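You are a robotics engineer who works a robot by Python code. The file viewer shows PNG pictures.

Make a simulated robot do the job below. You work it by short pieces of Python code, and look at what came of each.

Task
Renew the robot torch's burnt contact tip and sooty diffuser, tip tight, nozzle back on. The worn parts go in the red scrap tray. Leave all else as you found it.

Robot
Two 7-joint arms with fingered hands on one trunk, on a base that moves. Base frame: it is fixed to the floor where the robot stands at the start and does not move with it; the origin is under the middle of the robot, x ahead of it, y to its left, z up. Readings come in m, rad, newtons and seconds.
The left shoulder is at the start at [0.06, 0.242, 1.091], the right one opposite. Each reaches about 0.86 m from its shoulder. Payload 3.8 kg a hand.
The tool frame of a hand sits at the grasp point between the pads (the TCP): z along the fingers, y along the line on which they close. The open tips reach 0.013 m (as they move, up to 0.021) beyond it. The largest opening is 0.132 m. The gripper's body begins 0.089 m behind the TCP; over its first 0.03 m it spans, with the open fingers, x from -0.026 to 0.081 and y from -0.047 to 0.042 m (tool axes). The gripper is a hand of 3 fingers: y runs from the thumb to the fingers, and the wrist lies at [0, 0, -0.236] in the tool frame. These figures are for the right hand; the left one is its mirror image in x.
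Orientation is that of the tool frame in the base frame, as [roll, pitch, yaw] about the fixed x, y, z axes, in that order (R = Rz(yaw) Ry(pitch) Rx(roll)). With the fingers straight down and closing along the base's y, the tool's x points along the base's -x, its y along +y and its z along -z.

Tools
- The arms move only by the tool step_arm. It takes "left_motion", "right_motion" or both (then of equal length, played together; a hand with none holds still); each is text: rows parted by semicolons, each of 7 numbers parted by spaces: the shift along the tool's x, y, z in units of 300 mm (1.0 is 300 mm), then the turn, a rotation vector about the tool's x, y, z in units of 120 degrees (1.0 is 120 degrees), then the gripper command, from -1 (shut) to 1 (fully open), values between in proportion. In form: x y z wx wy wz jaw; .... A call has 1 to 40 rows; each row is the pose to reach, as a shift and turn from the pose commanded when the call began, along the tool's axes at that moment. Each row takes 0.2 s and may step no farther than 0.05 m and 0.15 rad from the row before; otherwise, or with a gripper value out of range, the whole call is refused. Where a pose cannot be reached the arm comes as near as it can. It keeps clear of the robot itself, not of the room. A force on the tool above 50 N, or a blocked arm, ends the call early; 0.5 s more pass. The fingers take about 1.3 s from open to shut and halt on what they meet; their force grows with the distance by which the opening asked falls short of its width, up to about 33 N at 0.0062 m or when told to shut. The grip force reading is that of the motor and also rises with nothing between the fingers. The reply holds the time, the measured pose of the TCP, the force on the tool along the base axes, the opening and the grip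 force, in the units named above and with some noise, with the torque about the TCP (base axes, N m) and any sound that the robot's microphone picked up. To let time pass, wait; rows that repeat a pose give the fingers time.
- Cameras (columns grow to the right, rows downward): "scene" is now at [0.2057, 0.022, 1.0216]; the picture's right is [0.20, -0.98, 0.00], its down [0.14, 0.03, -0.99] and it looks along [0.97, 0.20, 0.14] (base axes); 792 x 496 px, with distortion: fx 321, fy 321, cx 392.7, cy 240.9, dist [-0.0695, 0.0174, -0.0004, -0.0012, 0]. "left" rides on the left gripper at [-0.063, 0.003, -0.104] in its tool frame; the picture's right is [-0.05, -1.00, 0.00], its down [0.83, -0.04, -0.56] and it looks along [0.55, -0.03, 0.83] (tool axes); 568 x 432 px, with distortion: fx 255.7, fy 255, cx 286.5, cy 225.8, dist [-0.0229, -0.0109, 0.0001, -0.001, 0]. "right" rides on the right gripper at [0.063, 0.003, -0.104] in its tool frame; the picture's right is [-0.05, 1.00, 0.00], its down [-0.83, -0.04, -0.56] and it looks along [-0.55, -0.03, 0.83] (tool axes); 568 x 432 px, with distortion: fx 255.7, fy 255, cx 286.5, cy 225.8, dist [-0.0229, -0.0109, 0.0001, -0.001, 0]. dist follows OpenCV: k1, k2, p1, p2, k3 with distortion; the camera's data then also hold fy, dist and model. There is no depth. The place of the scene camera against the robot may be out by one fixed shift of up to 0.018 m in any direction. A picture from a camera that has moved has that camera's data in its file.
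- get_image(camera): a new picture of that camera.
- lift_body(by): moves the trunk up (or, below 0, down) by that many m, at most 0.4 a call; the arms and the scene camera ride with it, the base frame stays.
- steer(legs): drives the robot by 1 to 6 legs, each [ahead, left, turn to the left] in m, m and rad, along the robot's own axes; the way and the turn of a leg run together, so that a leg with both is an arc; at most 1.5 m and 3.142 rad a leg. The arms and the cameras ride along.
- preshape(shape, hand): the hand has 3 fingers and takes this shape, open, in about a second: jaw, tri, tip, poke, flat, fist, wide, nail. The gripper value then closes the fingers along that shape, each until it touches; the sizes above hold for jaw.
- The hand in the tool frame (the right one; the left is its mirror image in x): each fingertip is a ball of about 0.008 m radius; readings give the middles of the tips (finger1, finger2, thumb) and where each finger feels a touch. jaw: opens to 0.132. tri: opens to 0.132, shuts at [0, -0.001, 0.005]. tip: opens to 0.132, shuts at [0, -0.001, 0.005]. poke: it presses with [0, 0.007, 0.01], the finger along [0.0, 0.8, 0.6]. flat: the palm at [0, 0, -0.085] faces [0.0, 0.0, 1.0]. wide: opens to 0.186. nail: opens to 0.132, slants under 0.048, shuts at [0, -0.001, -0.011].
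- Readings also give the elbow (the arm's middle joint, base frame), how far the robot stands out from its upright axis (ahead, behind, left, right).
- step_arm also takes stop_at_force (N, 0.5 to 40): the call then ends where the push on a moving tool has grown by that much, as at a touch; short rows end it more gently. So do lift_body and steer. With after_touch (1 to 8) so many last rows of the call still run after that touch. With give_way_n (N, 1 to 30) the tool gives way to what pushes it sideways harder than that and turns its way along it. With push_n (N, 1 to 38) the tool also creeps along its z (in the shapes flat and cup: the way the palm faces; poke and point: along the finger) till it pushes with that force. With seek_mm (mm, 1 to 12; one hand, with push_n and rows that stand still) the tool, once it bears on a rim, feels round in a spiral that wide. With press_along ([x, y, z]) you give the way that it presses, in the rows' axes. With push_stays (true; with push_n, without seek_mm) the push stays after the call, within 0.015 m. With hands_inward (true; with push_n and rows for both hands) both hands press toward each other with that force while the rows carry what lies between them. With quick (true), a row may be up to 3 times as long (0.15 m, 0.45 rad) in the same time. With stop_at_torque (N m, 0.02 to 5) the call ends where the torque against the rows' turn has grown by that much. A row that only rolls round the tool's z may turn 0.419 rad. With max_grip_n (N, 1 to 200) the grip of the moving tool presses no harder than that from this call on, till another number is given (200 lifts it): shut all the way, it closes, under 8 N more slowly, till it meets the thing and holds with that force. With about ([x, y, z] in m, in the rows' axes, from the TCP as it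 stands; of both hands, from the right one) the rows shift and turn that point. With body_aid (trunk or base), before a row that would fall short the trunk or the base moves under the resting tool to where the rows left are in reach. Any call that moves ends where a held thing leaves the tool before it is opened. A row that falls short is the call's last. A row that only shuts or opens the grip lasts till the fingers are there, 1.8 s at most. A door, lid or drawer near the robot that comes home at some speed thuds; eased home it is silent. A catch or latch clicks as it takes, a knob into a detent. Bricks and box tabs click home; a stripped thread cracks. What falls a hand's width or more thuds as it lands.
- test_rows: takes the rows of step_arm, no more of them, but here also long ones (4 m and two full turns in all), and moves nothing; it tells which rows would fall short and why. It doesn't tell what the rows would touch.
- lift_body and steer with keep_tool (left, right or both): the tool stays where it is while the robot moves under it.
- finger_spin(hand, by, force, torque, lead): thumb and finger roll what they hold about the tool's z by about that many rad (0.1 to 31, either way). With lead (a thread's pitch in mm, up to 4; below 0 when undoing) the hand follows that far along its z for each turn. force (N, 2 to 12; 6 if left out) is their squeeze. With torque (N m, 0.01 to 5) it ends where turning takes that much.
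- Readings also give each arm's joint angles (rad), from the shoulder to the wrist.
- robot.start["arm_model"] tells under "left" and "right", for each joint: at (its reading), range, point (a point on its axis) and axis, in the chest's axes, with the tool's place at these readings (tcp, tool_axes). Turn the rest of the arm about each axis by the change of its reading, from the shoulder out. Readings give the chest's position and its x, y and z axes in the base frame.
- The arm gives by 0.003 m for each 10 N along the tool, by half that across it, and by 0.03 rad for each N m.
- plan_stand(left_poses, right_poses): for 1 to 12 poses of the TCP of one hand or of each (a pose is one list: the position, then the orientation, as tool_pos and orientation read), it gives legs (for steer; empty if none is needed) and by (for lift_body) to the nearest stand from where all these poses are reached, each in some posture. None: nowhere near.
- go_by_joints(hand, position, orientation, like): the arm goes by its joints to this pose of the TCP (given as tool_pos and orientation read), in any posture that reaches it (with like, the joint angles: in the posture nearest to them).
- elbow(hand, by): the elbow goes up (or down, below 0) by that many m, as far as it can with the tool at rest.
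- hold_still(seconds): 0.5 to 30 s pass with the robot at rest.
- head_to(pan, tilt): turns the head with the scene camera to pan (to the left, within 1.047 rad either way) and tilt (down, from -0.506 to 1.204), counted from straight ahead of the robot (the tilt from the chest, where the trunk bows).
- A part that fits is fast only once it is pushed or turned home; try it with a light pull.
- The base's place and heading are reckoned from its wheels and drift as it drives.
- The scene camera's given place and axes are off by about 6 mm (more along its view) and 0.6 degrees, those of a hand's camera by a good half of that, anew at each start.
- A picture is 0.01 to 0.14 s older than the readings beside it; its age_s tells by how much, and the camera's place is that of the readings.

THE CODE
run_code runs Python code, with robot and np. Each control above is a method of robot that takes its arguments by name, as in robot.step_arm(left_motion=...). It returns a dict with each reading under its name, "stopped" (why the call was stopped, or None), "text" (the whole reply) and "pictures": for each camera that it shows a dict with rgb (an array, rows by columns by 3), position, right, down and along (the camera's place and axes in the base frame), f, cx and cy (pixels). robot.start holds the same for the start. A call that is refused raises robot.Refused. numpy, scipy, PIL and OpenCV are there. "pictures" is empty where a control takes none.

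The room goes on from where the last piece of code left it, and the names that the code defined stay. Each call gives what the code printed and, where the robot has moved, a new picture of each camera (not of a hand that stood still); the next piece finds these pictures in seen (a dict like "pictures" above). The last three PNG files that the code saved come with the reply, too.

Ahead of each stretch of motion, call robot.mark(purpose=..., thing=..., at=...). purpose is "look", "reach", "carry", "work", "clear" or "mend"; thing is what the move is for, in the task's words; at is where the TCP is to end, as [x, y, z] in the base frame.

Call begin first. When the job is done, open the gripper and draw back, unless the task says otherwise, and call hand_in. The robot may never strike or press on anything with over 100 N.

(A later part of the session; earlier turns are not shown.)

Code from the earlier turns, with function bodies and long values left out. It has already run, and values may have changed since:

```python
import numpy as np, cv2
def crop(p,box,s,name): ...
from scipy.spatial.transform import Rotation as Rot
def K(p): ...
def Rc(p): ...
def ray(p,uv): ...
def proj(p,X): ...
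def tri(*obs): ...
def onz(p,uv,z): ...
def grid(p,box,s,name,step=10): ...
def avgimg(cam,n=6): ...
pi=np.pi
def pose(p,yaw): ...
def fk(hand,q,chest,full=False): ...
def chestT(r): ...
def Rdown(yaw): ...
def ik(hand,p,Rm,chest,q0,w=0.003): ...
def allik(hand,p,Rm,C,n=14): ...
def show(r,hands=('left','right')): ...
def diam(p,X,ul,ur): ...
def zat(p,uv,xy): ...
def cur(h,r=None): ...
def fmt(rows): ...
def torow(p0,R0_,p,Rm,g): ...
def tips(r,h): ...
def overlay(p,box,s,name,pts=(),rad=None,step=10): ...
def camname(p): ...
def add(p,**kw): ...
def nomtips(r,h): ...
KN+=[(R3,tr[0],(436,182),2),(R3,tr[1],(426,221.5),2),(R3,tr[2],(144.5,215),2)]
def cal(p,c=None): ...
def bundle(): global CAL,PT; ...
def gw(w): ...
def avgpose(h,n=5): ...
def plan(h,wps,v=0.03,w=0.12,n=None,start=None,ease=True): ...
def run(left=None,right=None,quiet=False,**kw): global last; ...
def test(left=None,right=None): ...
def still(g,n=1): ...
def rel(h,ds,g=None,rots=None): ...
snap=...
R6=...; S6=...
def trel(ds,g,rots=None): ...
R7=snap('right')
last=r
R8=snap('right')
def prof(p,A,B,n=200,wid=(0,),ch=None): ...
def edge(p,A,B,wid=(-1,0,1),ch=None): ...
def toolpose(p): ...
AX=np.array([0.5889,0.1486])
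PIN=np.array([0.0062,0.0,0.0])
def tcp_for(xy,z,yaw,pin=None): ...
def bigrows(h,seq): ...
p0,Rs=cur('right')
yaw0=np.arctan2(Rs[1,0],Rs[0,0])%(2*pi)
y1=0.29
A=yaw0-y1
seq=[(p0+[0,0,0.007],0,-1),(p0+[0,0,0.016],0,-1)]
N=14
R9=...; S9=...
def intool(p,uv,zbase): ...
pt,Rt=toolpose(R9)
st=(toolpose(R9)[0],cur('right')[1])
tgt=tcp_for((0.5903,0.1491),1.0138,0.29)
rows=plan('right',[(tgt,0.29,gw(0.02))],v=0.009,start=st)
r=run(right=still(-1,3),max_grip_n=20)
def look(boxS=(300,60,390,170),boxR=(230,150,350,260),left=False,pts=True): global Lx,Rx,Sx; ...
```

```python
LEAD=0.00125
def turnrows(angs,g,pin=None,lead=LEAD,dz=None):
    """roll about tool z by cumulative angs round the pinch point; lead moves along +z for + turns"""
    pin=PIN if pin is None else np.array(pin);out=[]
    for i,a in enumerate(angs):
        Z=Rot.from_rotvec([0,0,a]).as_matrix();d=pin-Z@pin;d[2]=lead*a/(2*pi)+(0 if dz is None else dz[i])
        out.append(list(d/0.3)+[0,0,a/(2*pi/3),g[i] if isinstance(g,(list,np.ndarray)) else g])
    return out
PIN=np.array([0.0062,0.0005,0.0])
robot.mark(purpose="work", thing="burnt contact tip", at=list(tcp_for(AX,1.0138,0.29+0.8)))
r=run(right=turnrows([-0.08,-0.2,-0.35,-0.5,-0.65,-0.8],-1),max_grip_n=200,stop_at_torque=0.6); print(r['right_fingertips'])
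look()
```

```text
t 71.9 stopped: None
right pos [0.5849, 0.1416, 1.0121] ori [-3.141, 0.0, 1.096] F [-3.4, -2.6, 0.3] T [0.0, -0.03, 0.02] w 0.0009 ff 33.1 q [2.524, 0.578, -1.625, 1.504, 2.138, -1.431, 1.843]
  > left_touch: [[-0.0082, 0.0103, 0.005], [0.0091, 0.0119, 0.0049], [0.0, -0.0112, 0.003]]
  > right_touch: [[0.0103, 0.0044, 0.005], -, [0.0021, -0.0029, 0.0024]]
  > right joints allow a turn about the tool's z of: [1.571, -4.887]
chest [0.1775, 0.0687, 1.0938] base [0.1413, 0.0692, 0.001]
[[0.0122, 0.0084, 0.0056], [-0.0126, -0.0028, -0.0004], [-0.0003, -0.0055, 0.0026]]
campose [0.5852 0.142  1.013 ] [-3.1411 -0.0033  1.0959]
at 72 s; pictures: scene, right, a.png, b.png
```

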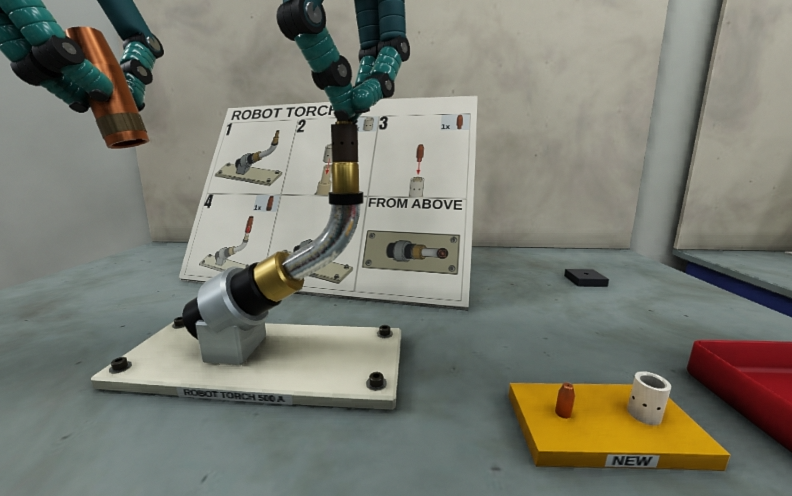

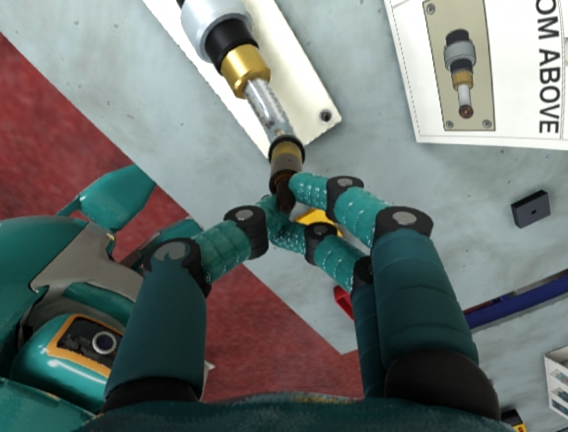

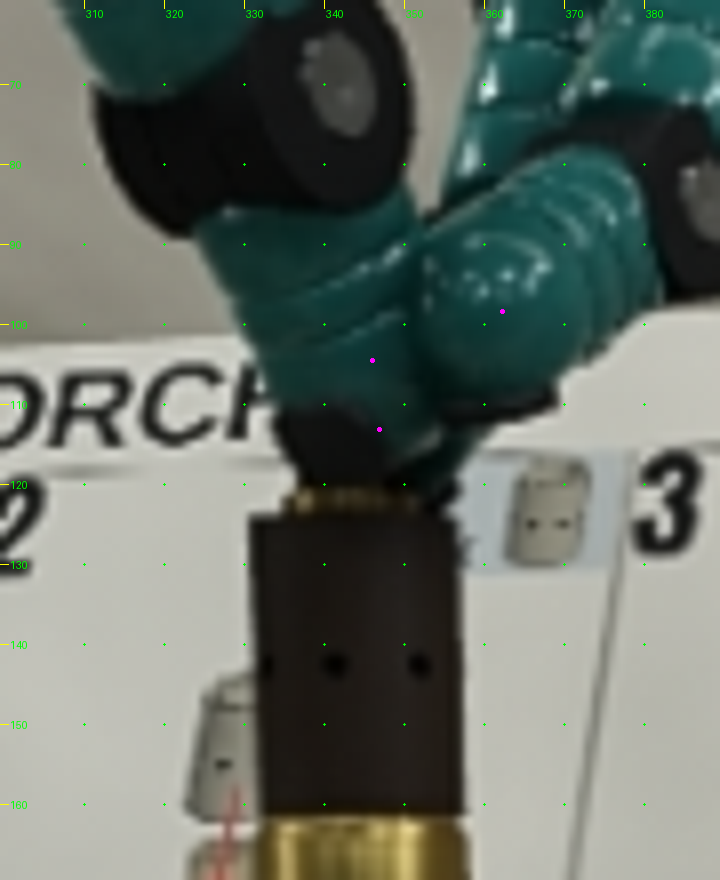

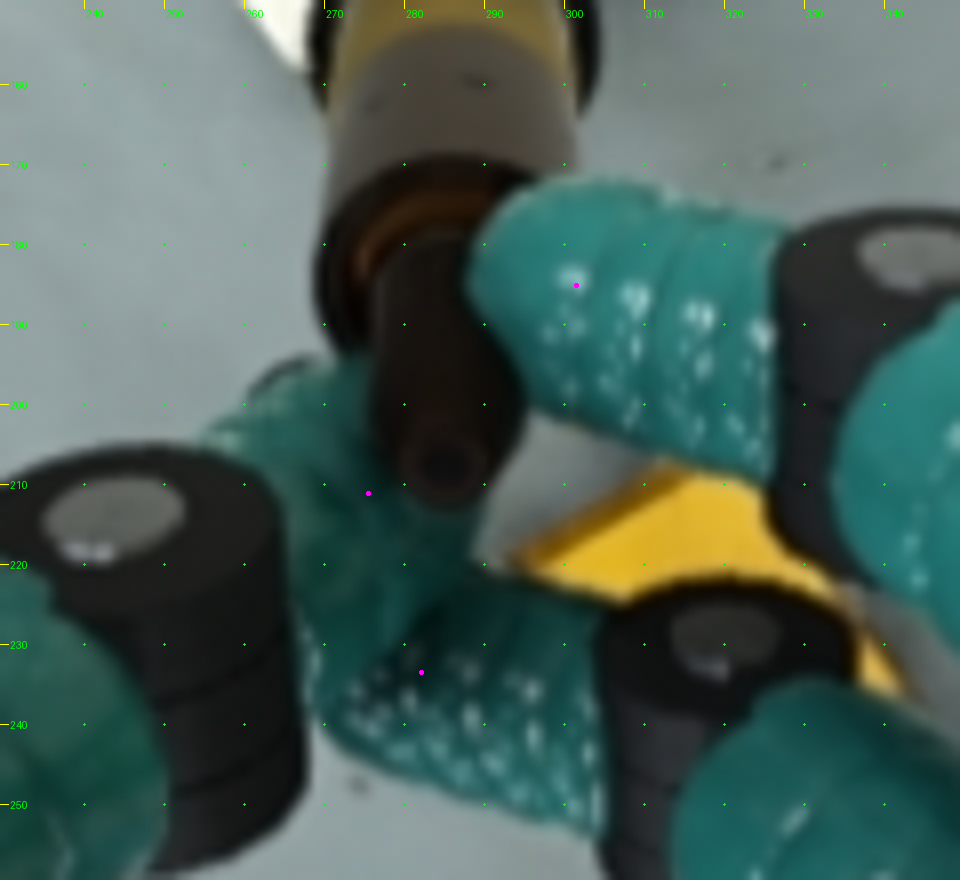

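```python
def ramp(A,step=0.33):
    n=int(np.ceil(abs(A)/step))+1;w=np.ones(n);w[0]=w[-1]=0.5;return list(np.cumsum(w)/w.sum()*A)
robot.mark(purpose="work", thing="burnt contact tip", at=list(tcp_for(AX,1.015,0.29+5.3)))
r=run(right=turnrows(ramp(-4.5),-1),max_grip_n=12,stop_at_torque=0.5); print(r['right_fingertips'])
look(left=True)
```

```text
Traceback (most recent call last):
  File "code30", line 5, in <module>
    r=run(right=turnrows(ramp(-4.5),-1),max_grip_n=12,stop_at_torque=0.5); print(r['right_fingertips'])
  File "code18", line 30, in run
    r=robot.step_arm(**a,**kw); last=r
Refused: row 4 steps farther than a row can; nothing moved
at 72 s; pictures: scene
```

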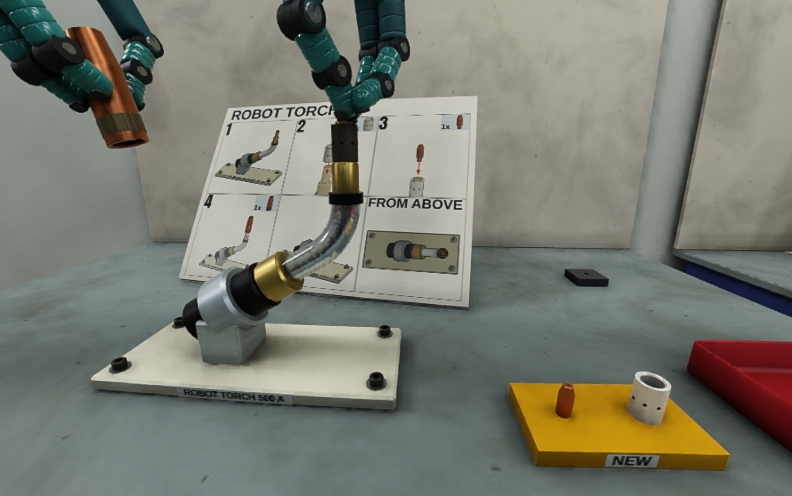

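```python
def ramp(A,step=0.30):
    n=int(np.ceil(abs(A)/step))+1;w=np.ones(n);w[0]=w[-1]=0.5;return list(np.cumsum(w)/w.sum()*A)
r=run(right=turnrows(ramp(-4.5),-1),max_grip_n=12,stop_at_torque=0.5); print(r['right_fingertips'])
look(left=True)
```

```text
t 75.5 stopped: None
right pos [0.5829, 0.1538, 1.0137] ori [3.141, 0.004, -0.679] F [-4.4, 1.6, -0.3] T [-0.04, 0.02, -0.05] w 0.0001 ff 11.7 q [2.213, 0.48, -1.143, 1.463, 1.789, -1.777, -2.52]
  > left_touch: [[-0.0085, 0.01, 0.0054], [0.0096, 0.0122, 0.0049], [0.0004, -0.0106, 0.0034]]
  > right_touch: [[0.0109, 0.0054, 0.0053], -, [0.0022, -0.0031, 0.003]]
  > right joints allow a turn about the tool's z of: [6.109, -0.349]
chest [0.1793, 0.0684, 1.0913] base [0.1413, 0.0692, 0.001]
[[0.0119, 0.0097, 0.0049], [-0.0117, -0.0005, 0.0012], [0.0003, -0.0084, 0.0036]]
campose [0.585  0.1524 1.0129] [ 3.139e+00 -4.000e-04 -6.807e-01]
at 76 s; pictures: scene, right, a.png, b.png, c.png
```

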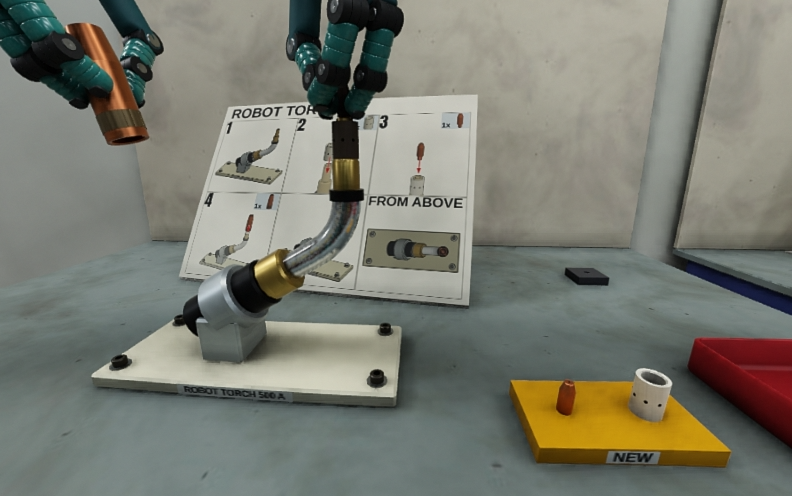

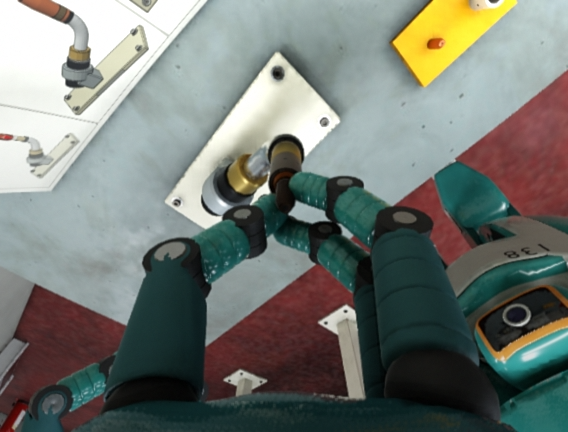

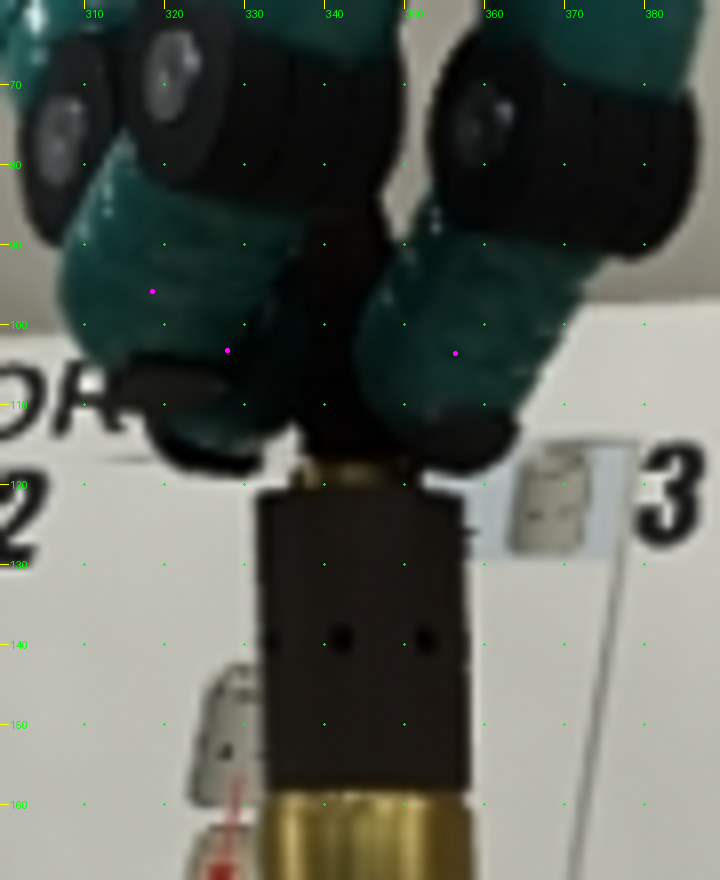

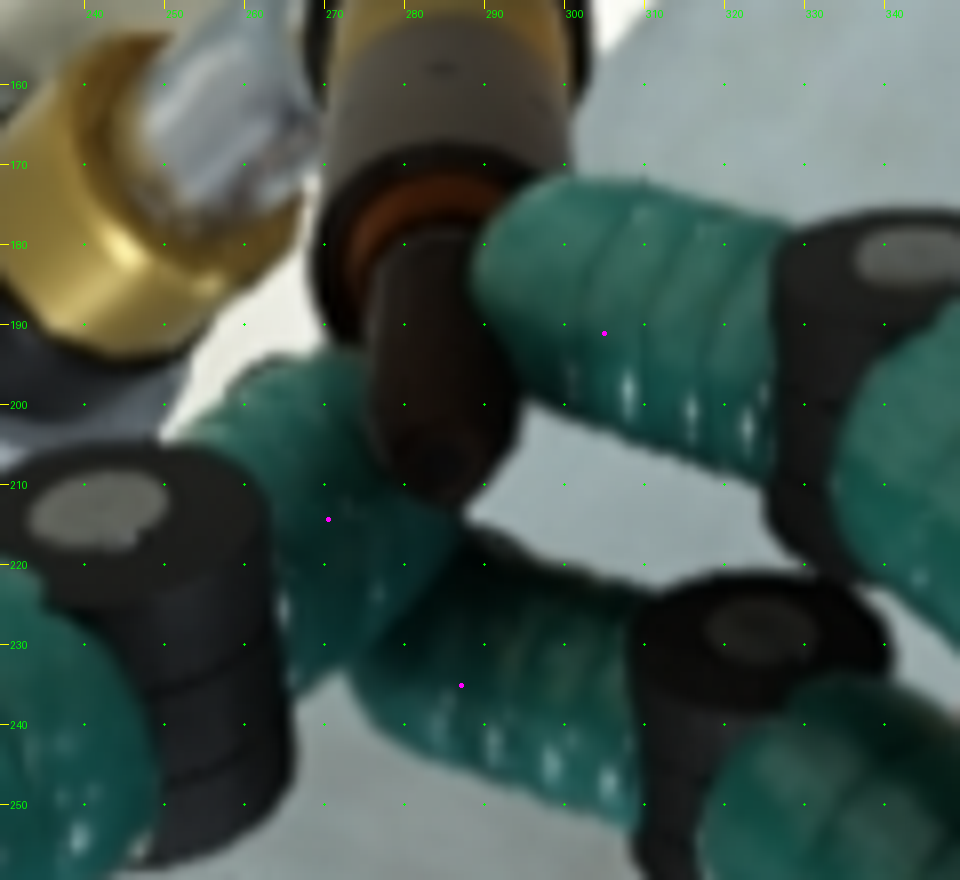

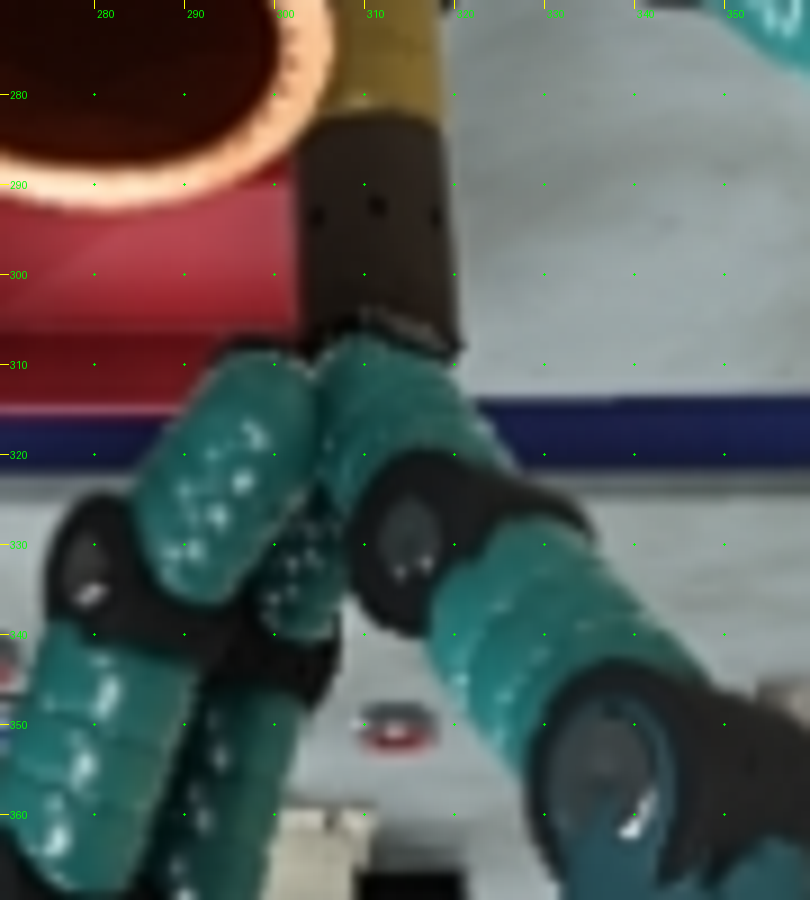

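```python
def tipheight(S,guess=1.023):
    c=cal(S);u=proj(c,[*AX,guess]);top=edge(S,u-[0,6],u+[0,5])
    u=proj(c,[*AX,0.972]);db=edge(S,u-[0,4],u+[0,4])
    return zat(c,top,AX)[2]-zat(c,db,AX)[2]
GO=gw(0.018)
robot.mark(purpose="work", thing="burnt contact tip", at=list(tcp_for(AX,1.0145,0.29)))
r=run(right=still(GO)+turnrows(ramp(5.3),GO,lead=0)); print(r['right_fingertips'])
look()
print('height',tipheight(S9),tipheight(Sx))
```

```text
t 81.3 stopped: None
right pos [0.5827, 0.1452, 1.0141] ori [3.139, 0.001, 0.294] F [0.1, 0.0, 0.0] T [0.01, 0.03, -0.01] w 0.0194 ff 0.2 q [2.592, 0.56, -1.714, 1.497, 2.215, -1.374, 2.611]
  > left_touch: [[-0.0079, 0.0094, 0.0048], [0.0092, 0.0122, 0.0054], [-0.0008, -0.0106, 0.0026]]
  > right joints allow a turn about the tool's z of: [0.698, -5.76]
chest [0.1781, 0.0697, 1.0934] base [0.1413, 0.0692, 0.001]
[[0.0122, 0.0169, 0.0044], [-0.012, 0.0163, 0.0044], [-0.0005, -0.0176, 0.0034]]
campose [0.5846 0.1461 1.0129] [ 3.1397 -0.0056  0.2928]
height 0.05059999999999998 0.05159999999999987
at 81 s; pictures: scene, right, a.png, b.png
```

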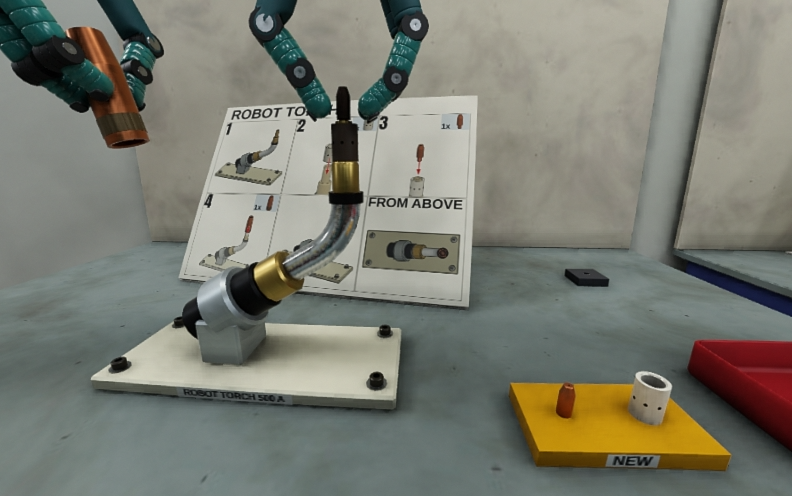

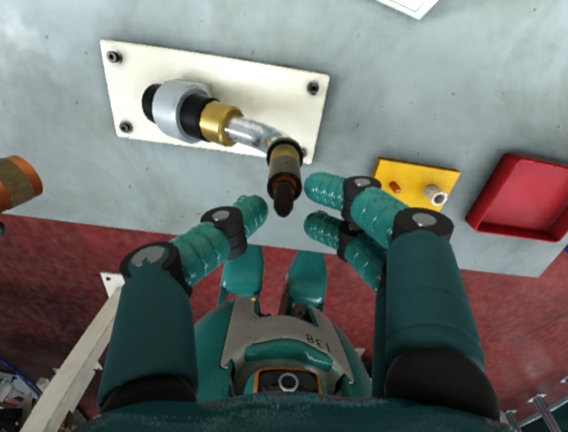

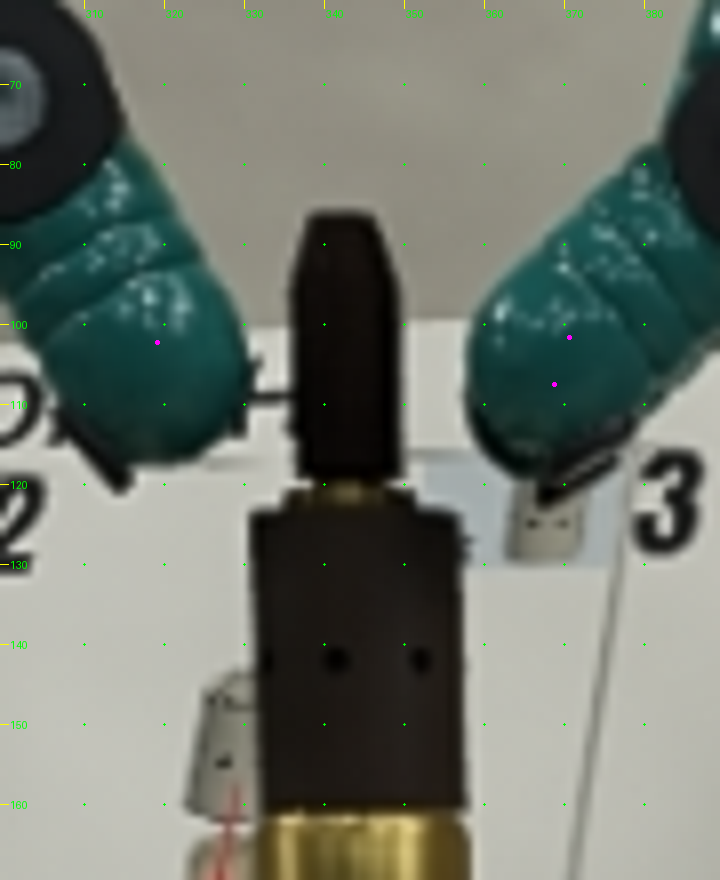

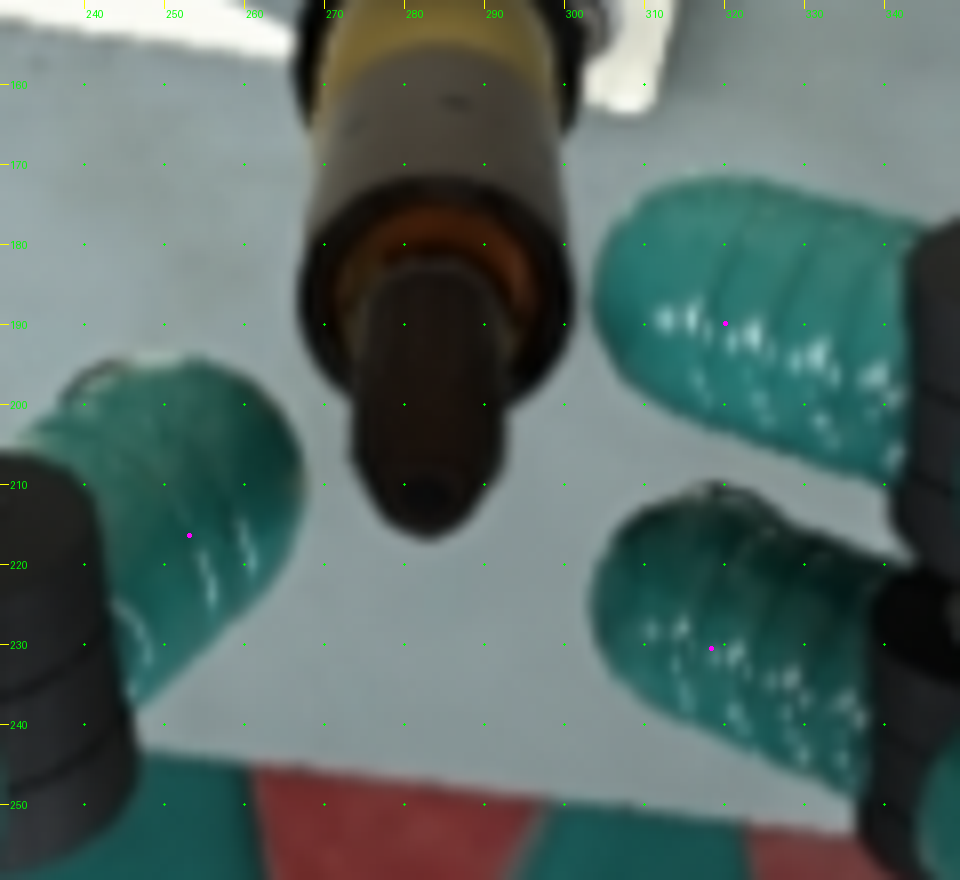

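```python
def ftool(r,h='right'):
    return (cur(h,r)[1].T@np.array(r[h+'_force'])).round(1)
def brief(r,h='right'):
    print('t',r['time_s'],r['stopped'],'pos',r[h+'_tool_pos'],'yaw',r[h+'_orientation'][2],'Ftool',ftool(r,h),'Tz',r[h+'_torque'][2],'ff',r[h+'_finger_force'],'touch',r.get(h+'_touch'),[l for l in r['text'].split('\n') if l.startswith('heard')])
def undo_stroke(A=5.3,pull=0.0015,shift=(0,0,0)):
    sh=list(np.array(shift)/0.3)
    r=run(right=[sh+[0,0,0,gw(0.012)],sh+[0,0,0,-1],sh+[0,0,0,-1]],max_grip_n=12,quiet=True);brief(r)
    a=ramp(-A);dz=-pull*np.minimum(1,np.arange(1,len(a)+1)/6)
    rows=turnrows(a,-1,dz=dz);rows+=[rows[-1]]*2
    r=run(right=rows,stop_at_torque=0.4,quiet=True);brief(r);return r
robot.mark(purpose="work", thing="burnt contact tip", at=list(tcp_for(AX,1.017,5.6)))
r=undo_stroke(shift=(0.0003,-0.0006,-0.0005))
look()
```

```text
t 83.3 None pos [0.5824, 0.147, 1.014] yaw 0.294 Ftool [ 0.4 -2.2 -0.3] Tz -0.02 ff 9.4 touch [[0.0091, 0.0056, 0.0051], None, [0.003, -0.003, 0.0035]] []
t 87.7 None pos [0.5848, 0.1528, 1.0186] yaw -0.687 Ftool [-2.1 -0.5 -1.8] Tz -0.03 ff 12.2 touch [[0.0094, 0.0051, 0.0049], None, [0.0025, -0.0035, 0.0032]] []
campose [0.5853 0.1533 1.0168] [ 3.1393e+00 -1.0000e-03 -6.8920e-01]
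at 88 s; pictures: scene, right, a.png, b.png
```

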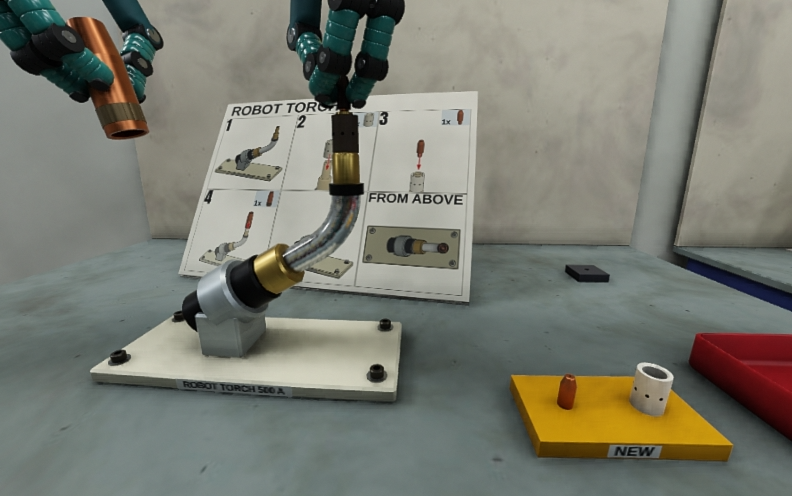

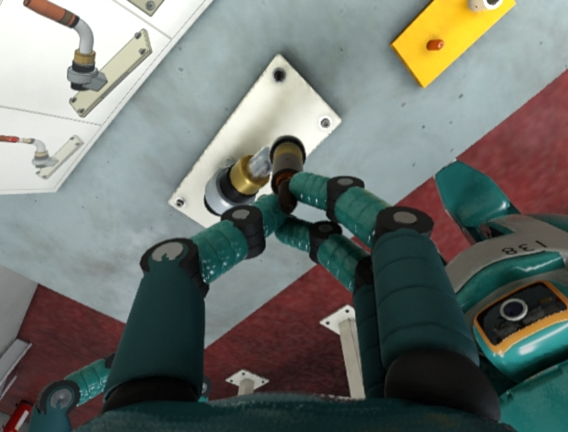

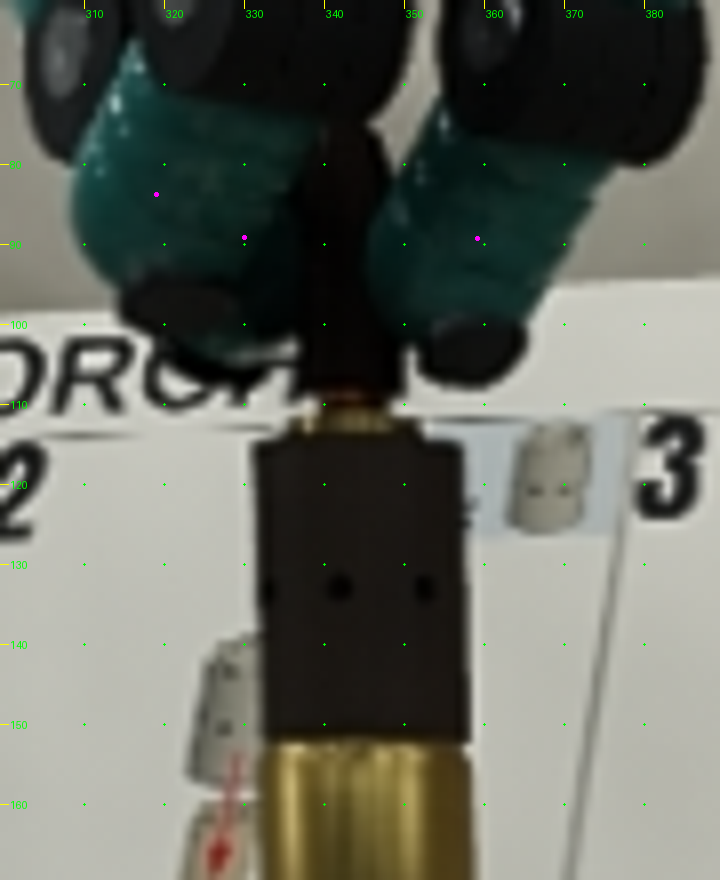

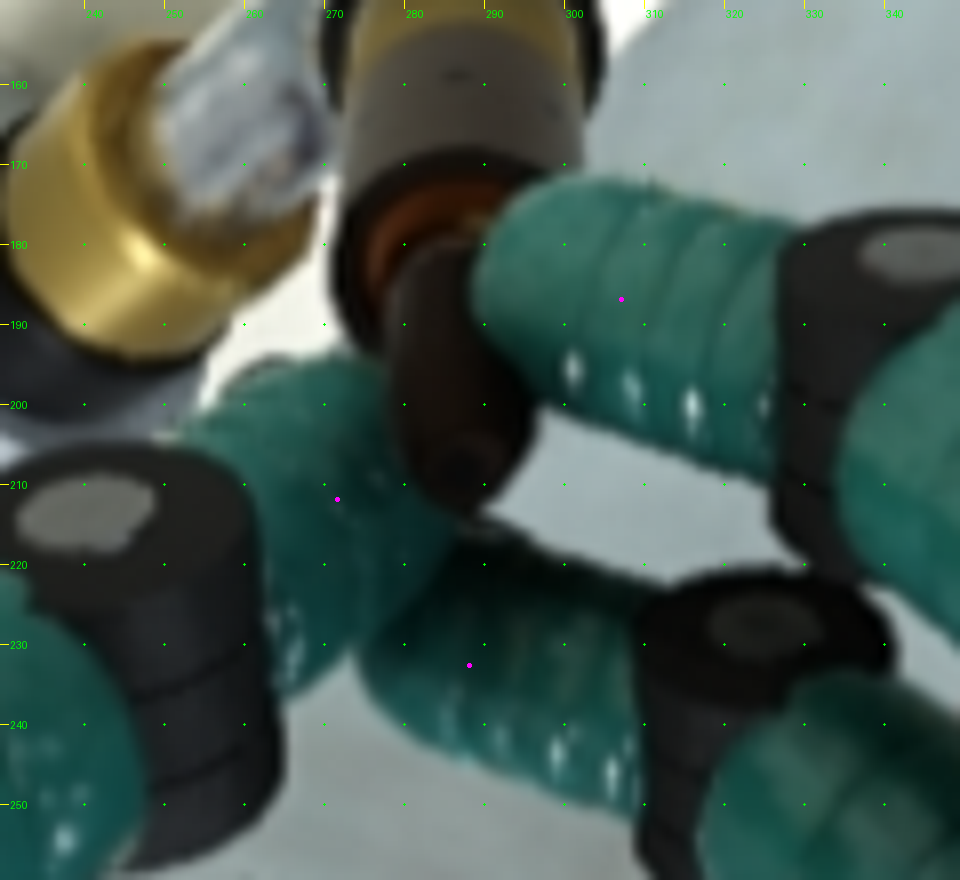

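```python
def rewind(A=5.3,down=0.0):
    a=ramp(A);dz=down*np.minimum(1,np.arange(1,len(a)+1)/8)
    r=run(right=still(GO)+turnrows(a,GO,lead=0,dz=dz),quiet=True);brief(r);return r
def tipinhand():
    """tip top: height from the head camera, place in the tool frame from the hand camera"""
    global Sx,Rx
    Sx=snap('scene');Rx=snap('right')
    c=cal(Sx);u=proj(c,[*AX,1.026]);top=edge(Sx,u-[0,10],u+[0,8])
    u=proj(c,[*AX,0.972]);db=edge(Sx,u-[0,4],u+[0,4])
    h=zat(c,top,AX)[2]-zat(c,db,AX)[2]
    return h
robot.mark(purpose="work", thing="burnt contact tip", at=list(tcp_for(AX,1.0152,0.29)))
r=rewind(down=0.0018)
print(tipinhand(), r['chest position'])
look()
```

```text
t 93.0 None pos [0.5831, 0.1476, 1.0159] yaw 0.292 Ftool [0.8 0.1 0.5] Tz 0.0 ff 0.1 touch None []
0.0524 [0.1787, 0.0686, 1.092]
campose [0.5848 0.1472 1.0149] [-3.14   -0.0072  0.2907]
at 93 s; pictures: scene, right, a.png, b.png
```

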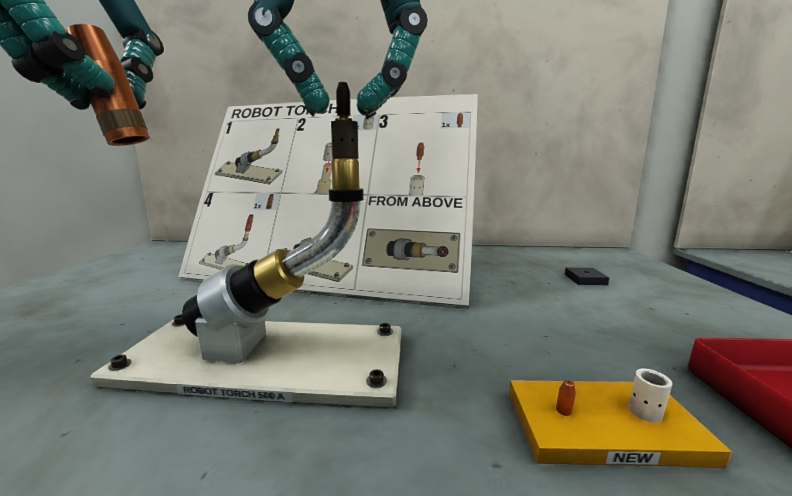

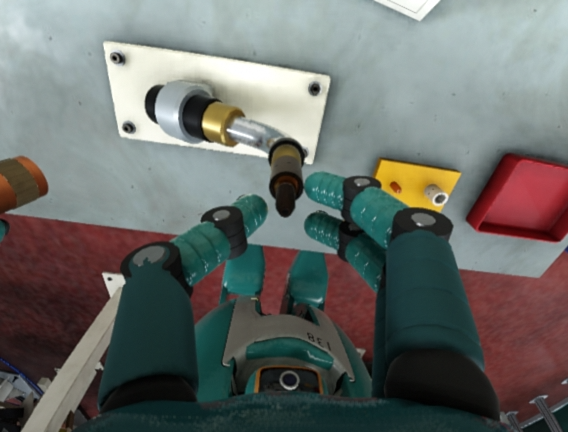

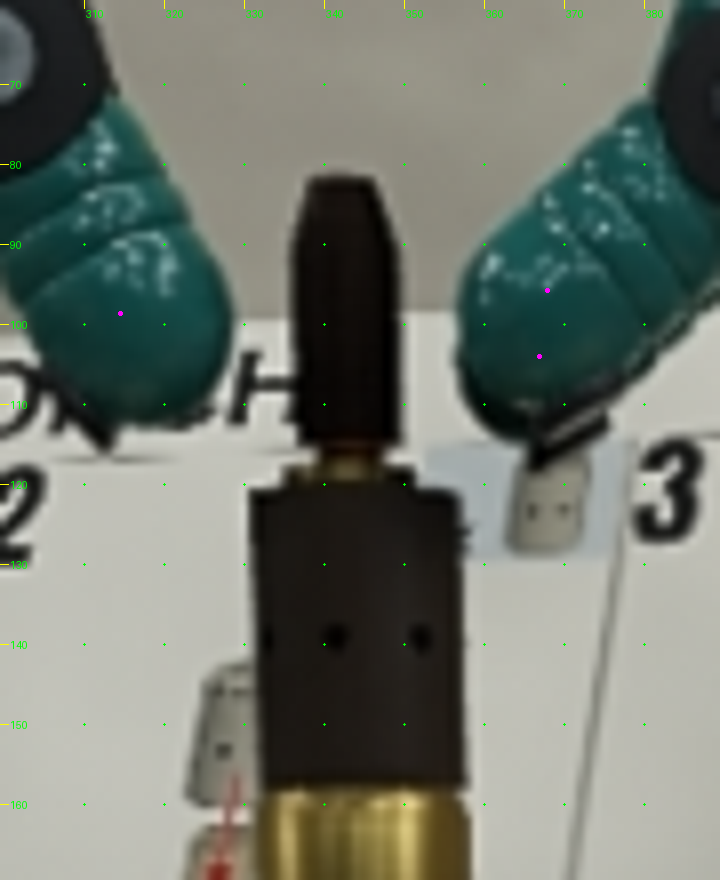

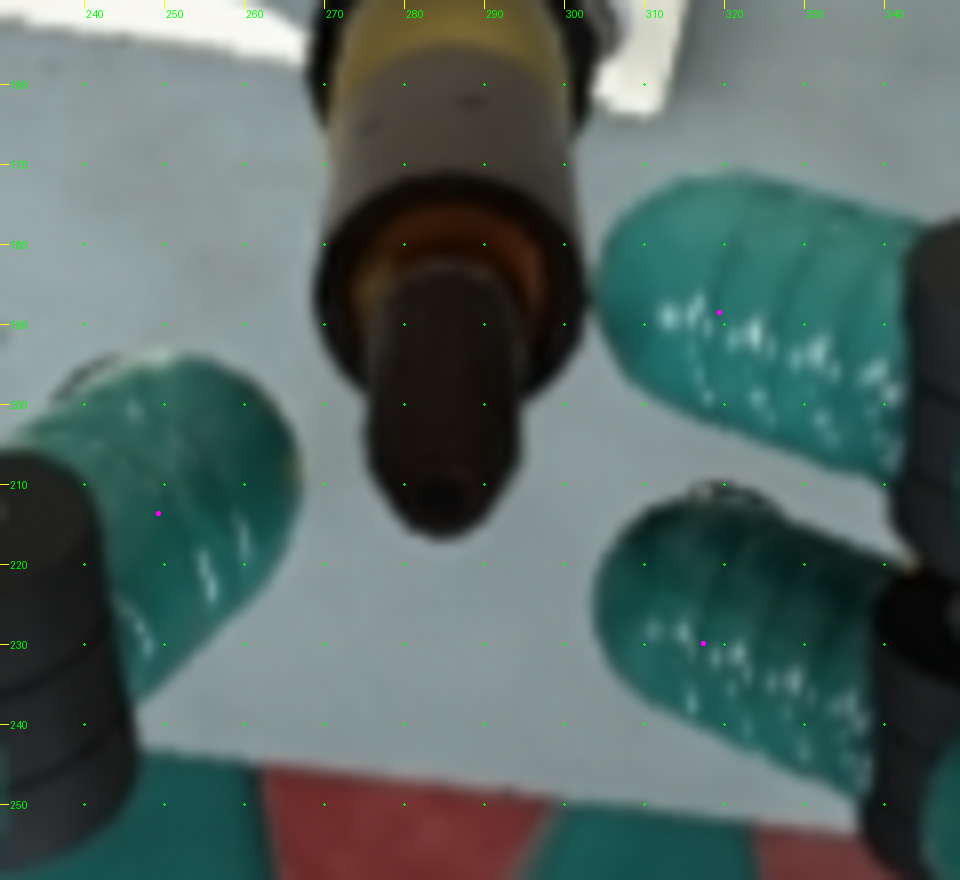

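```python
def turnrows(angs,g,pin=None,lead=0.001,dz=None):
    pin=PIN if pin is None else np.array(pin);out=[]
    for i,a in enumerate(angs):
        Z=Rot.from_rotvec([0,0,a]).as_matrix();d=pin-Z@pin;d[2]=lead*a/(2*pi)+(0 if dz is None else dz[i])
        out.append(list(d/0.3)+[0,0,a/(2*pi/3),g[i] if isinstance(g,(list,np.ndarray)) else g])
    return out
robot.mark(purpose="work", thing="burnt contact tip", at=list(tcp_for(AX,1.018,5.6)))
r=undo_stroke(pull=0.0015)
look(boxS=(305,55,385,145))
```

```text
t 94.7 None pos [0.5831, 0.1476, 1.014] yaw 0.296 Ftool [ 0.1 -0.4  0.2] Tz -0.02 ff 8.2 touch [[0.0077, 0.0052, 0.0043], None, [0.0021, -0.0038, 0.0027]] []
t 99.1 None pos [0.584, 0.1526, 1.0171] yaw -0.685 Ftool [ 0.5 -1.   1.1] Tz 0.01 ff 12.2 touch [[0.0089, 0.0057, 0.0053], None, [0.0017, -0.0049, 0.0028]] []
campose [0.5847 0.1526 1.0163] [-3.1404e+00 -1.4000e-03 -6.8890e-01]
at 99 s; pictures: scene, right, a.png, b.png
```

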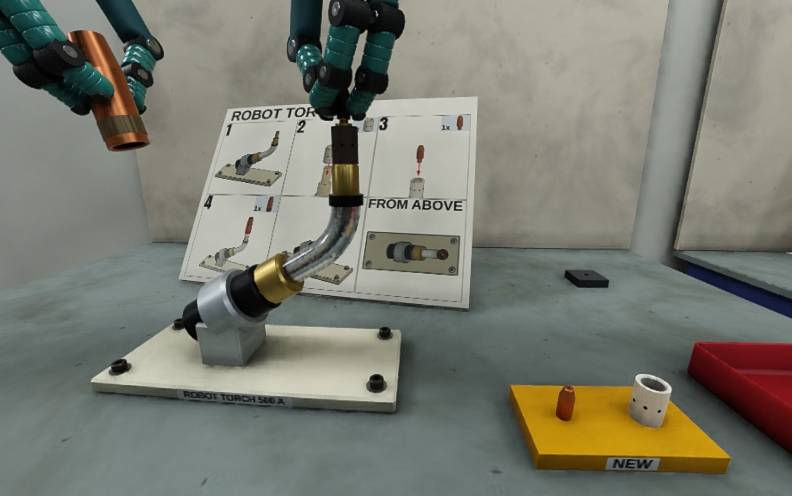

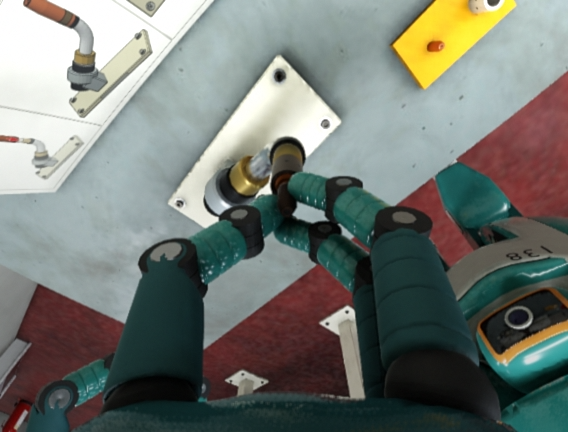

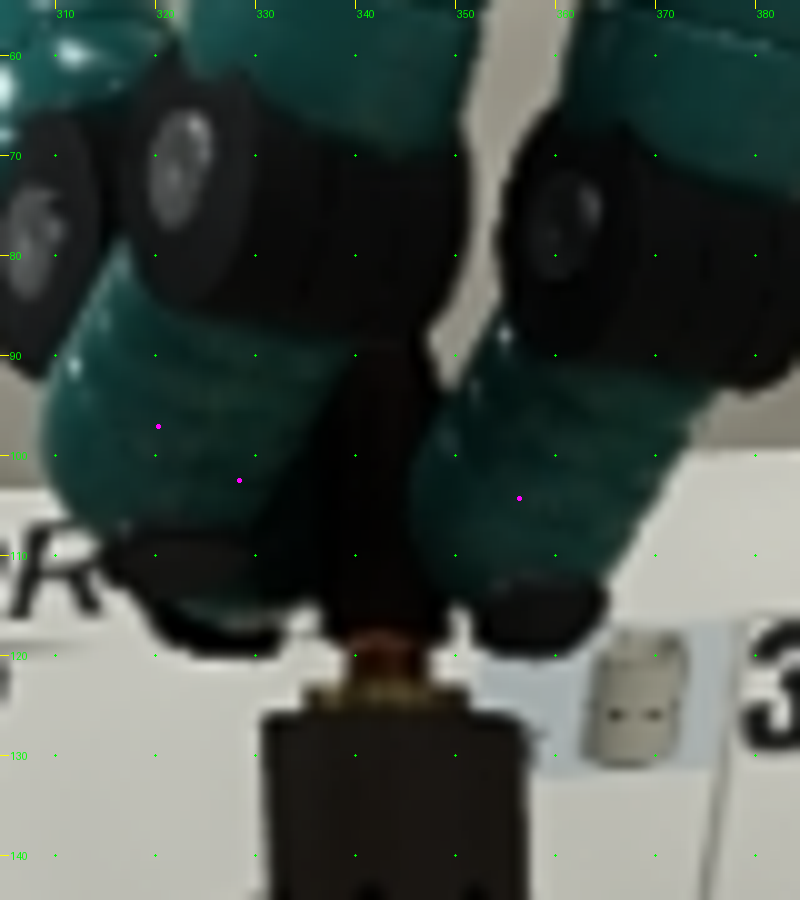

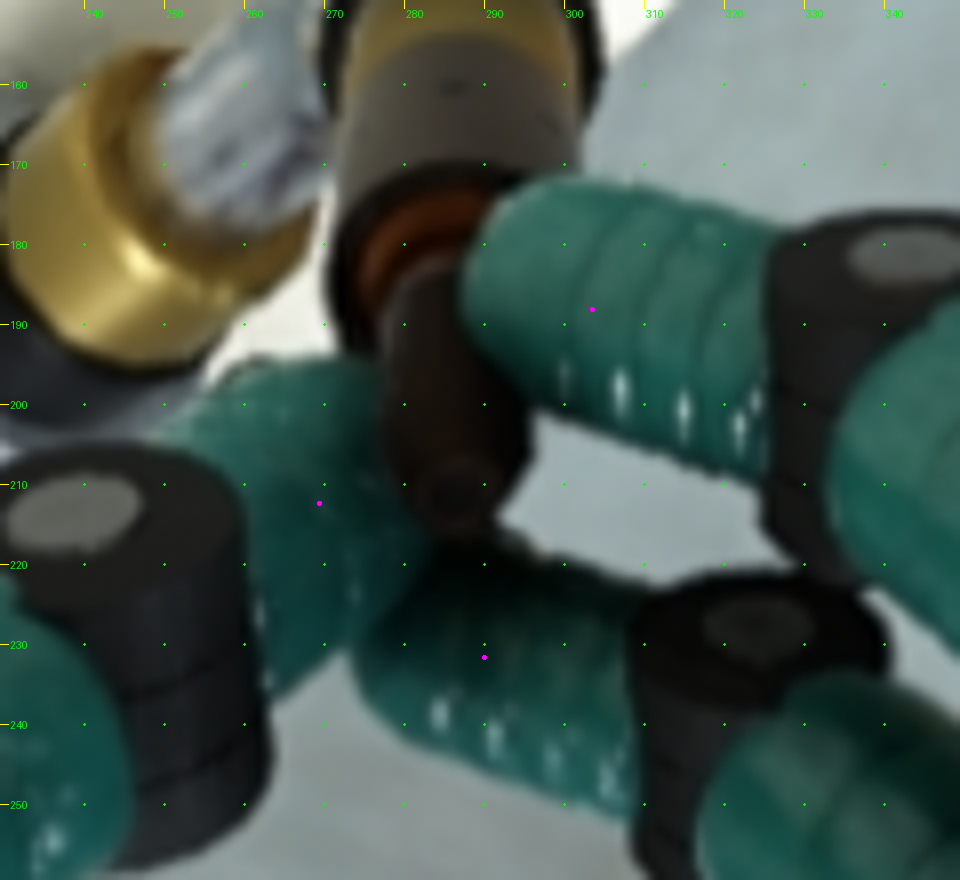

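```python
robot.mark(purpose="work", thing="burnt contact tip", at=list(cur('right')[0]+[0,0,0.003]))
r=run(right=trel([(0,0,-0.001),(0,0,-0.002),(0,0,-0.003),(0,0,-0.003),(0,0,-0.003)],-1),stop_at_force=5,quiet=True);brief(r)
look(boxS=(305,55,385,145))
```

```text
t 100.4 stopped in row 4 (right hand): the force on the tool changed by as much as was asked; the commanded pose now lies on the row's line, as far along as the tool got pos [0.5838, 0.1524, 1.0176] yaw -0.689 Ftool [ 1.9 -1.7  2.4] Tz -0.01 ff 11.9 touch [[0.0096, 0.0046, 0.0051], None, [0.0016, -0.004, 0.0038]] []
campose [0.5843 0.152  1.016 ] [-3.1405e+00 -2.1000e-03 -6.8900e-01]
at 100 s; pictures: scene, a.png, b.png
```

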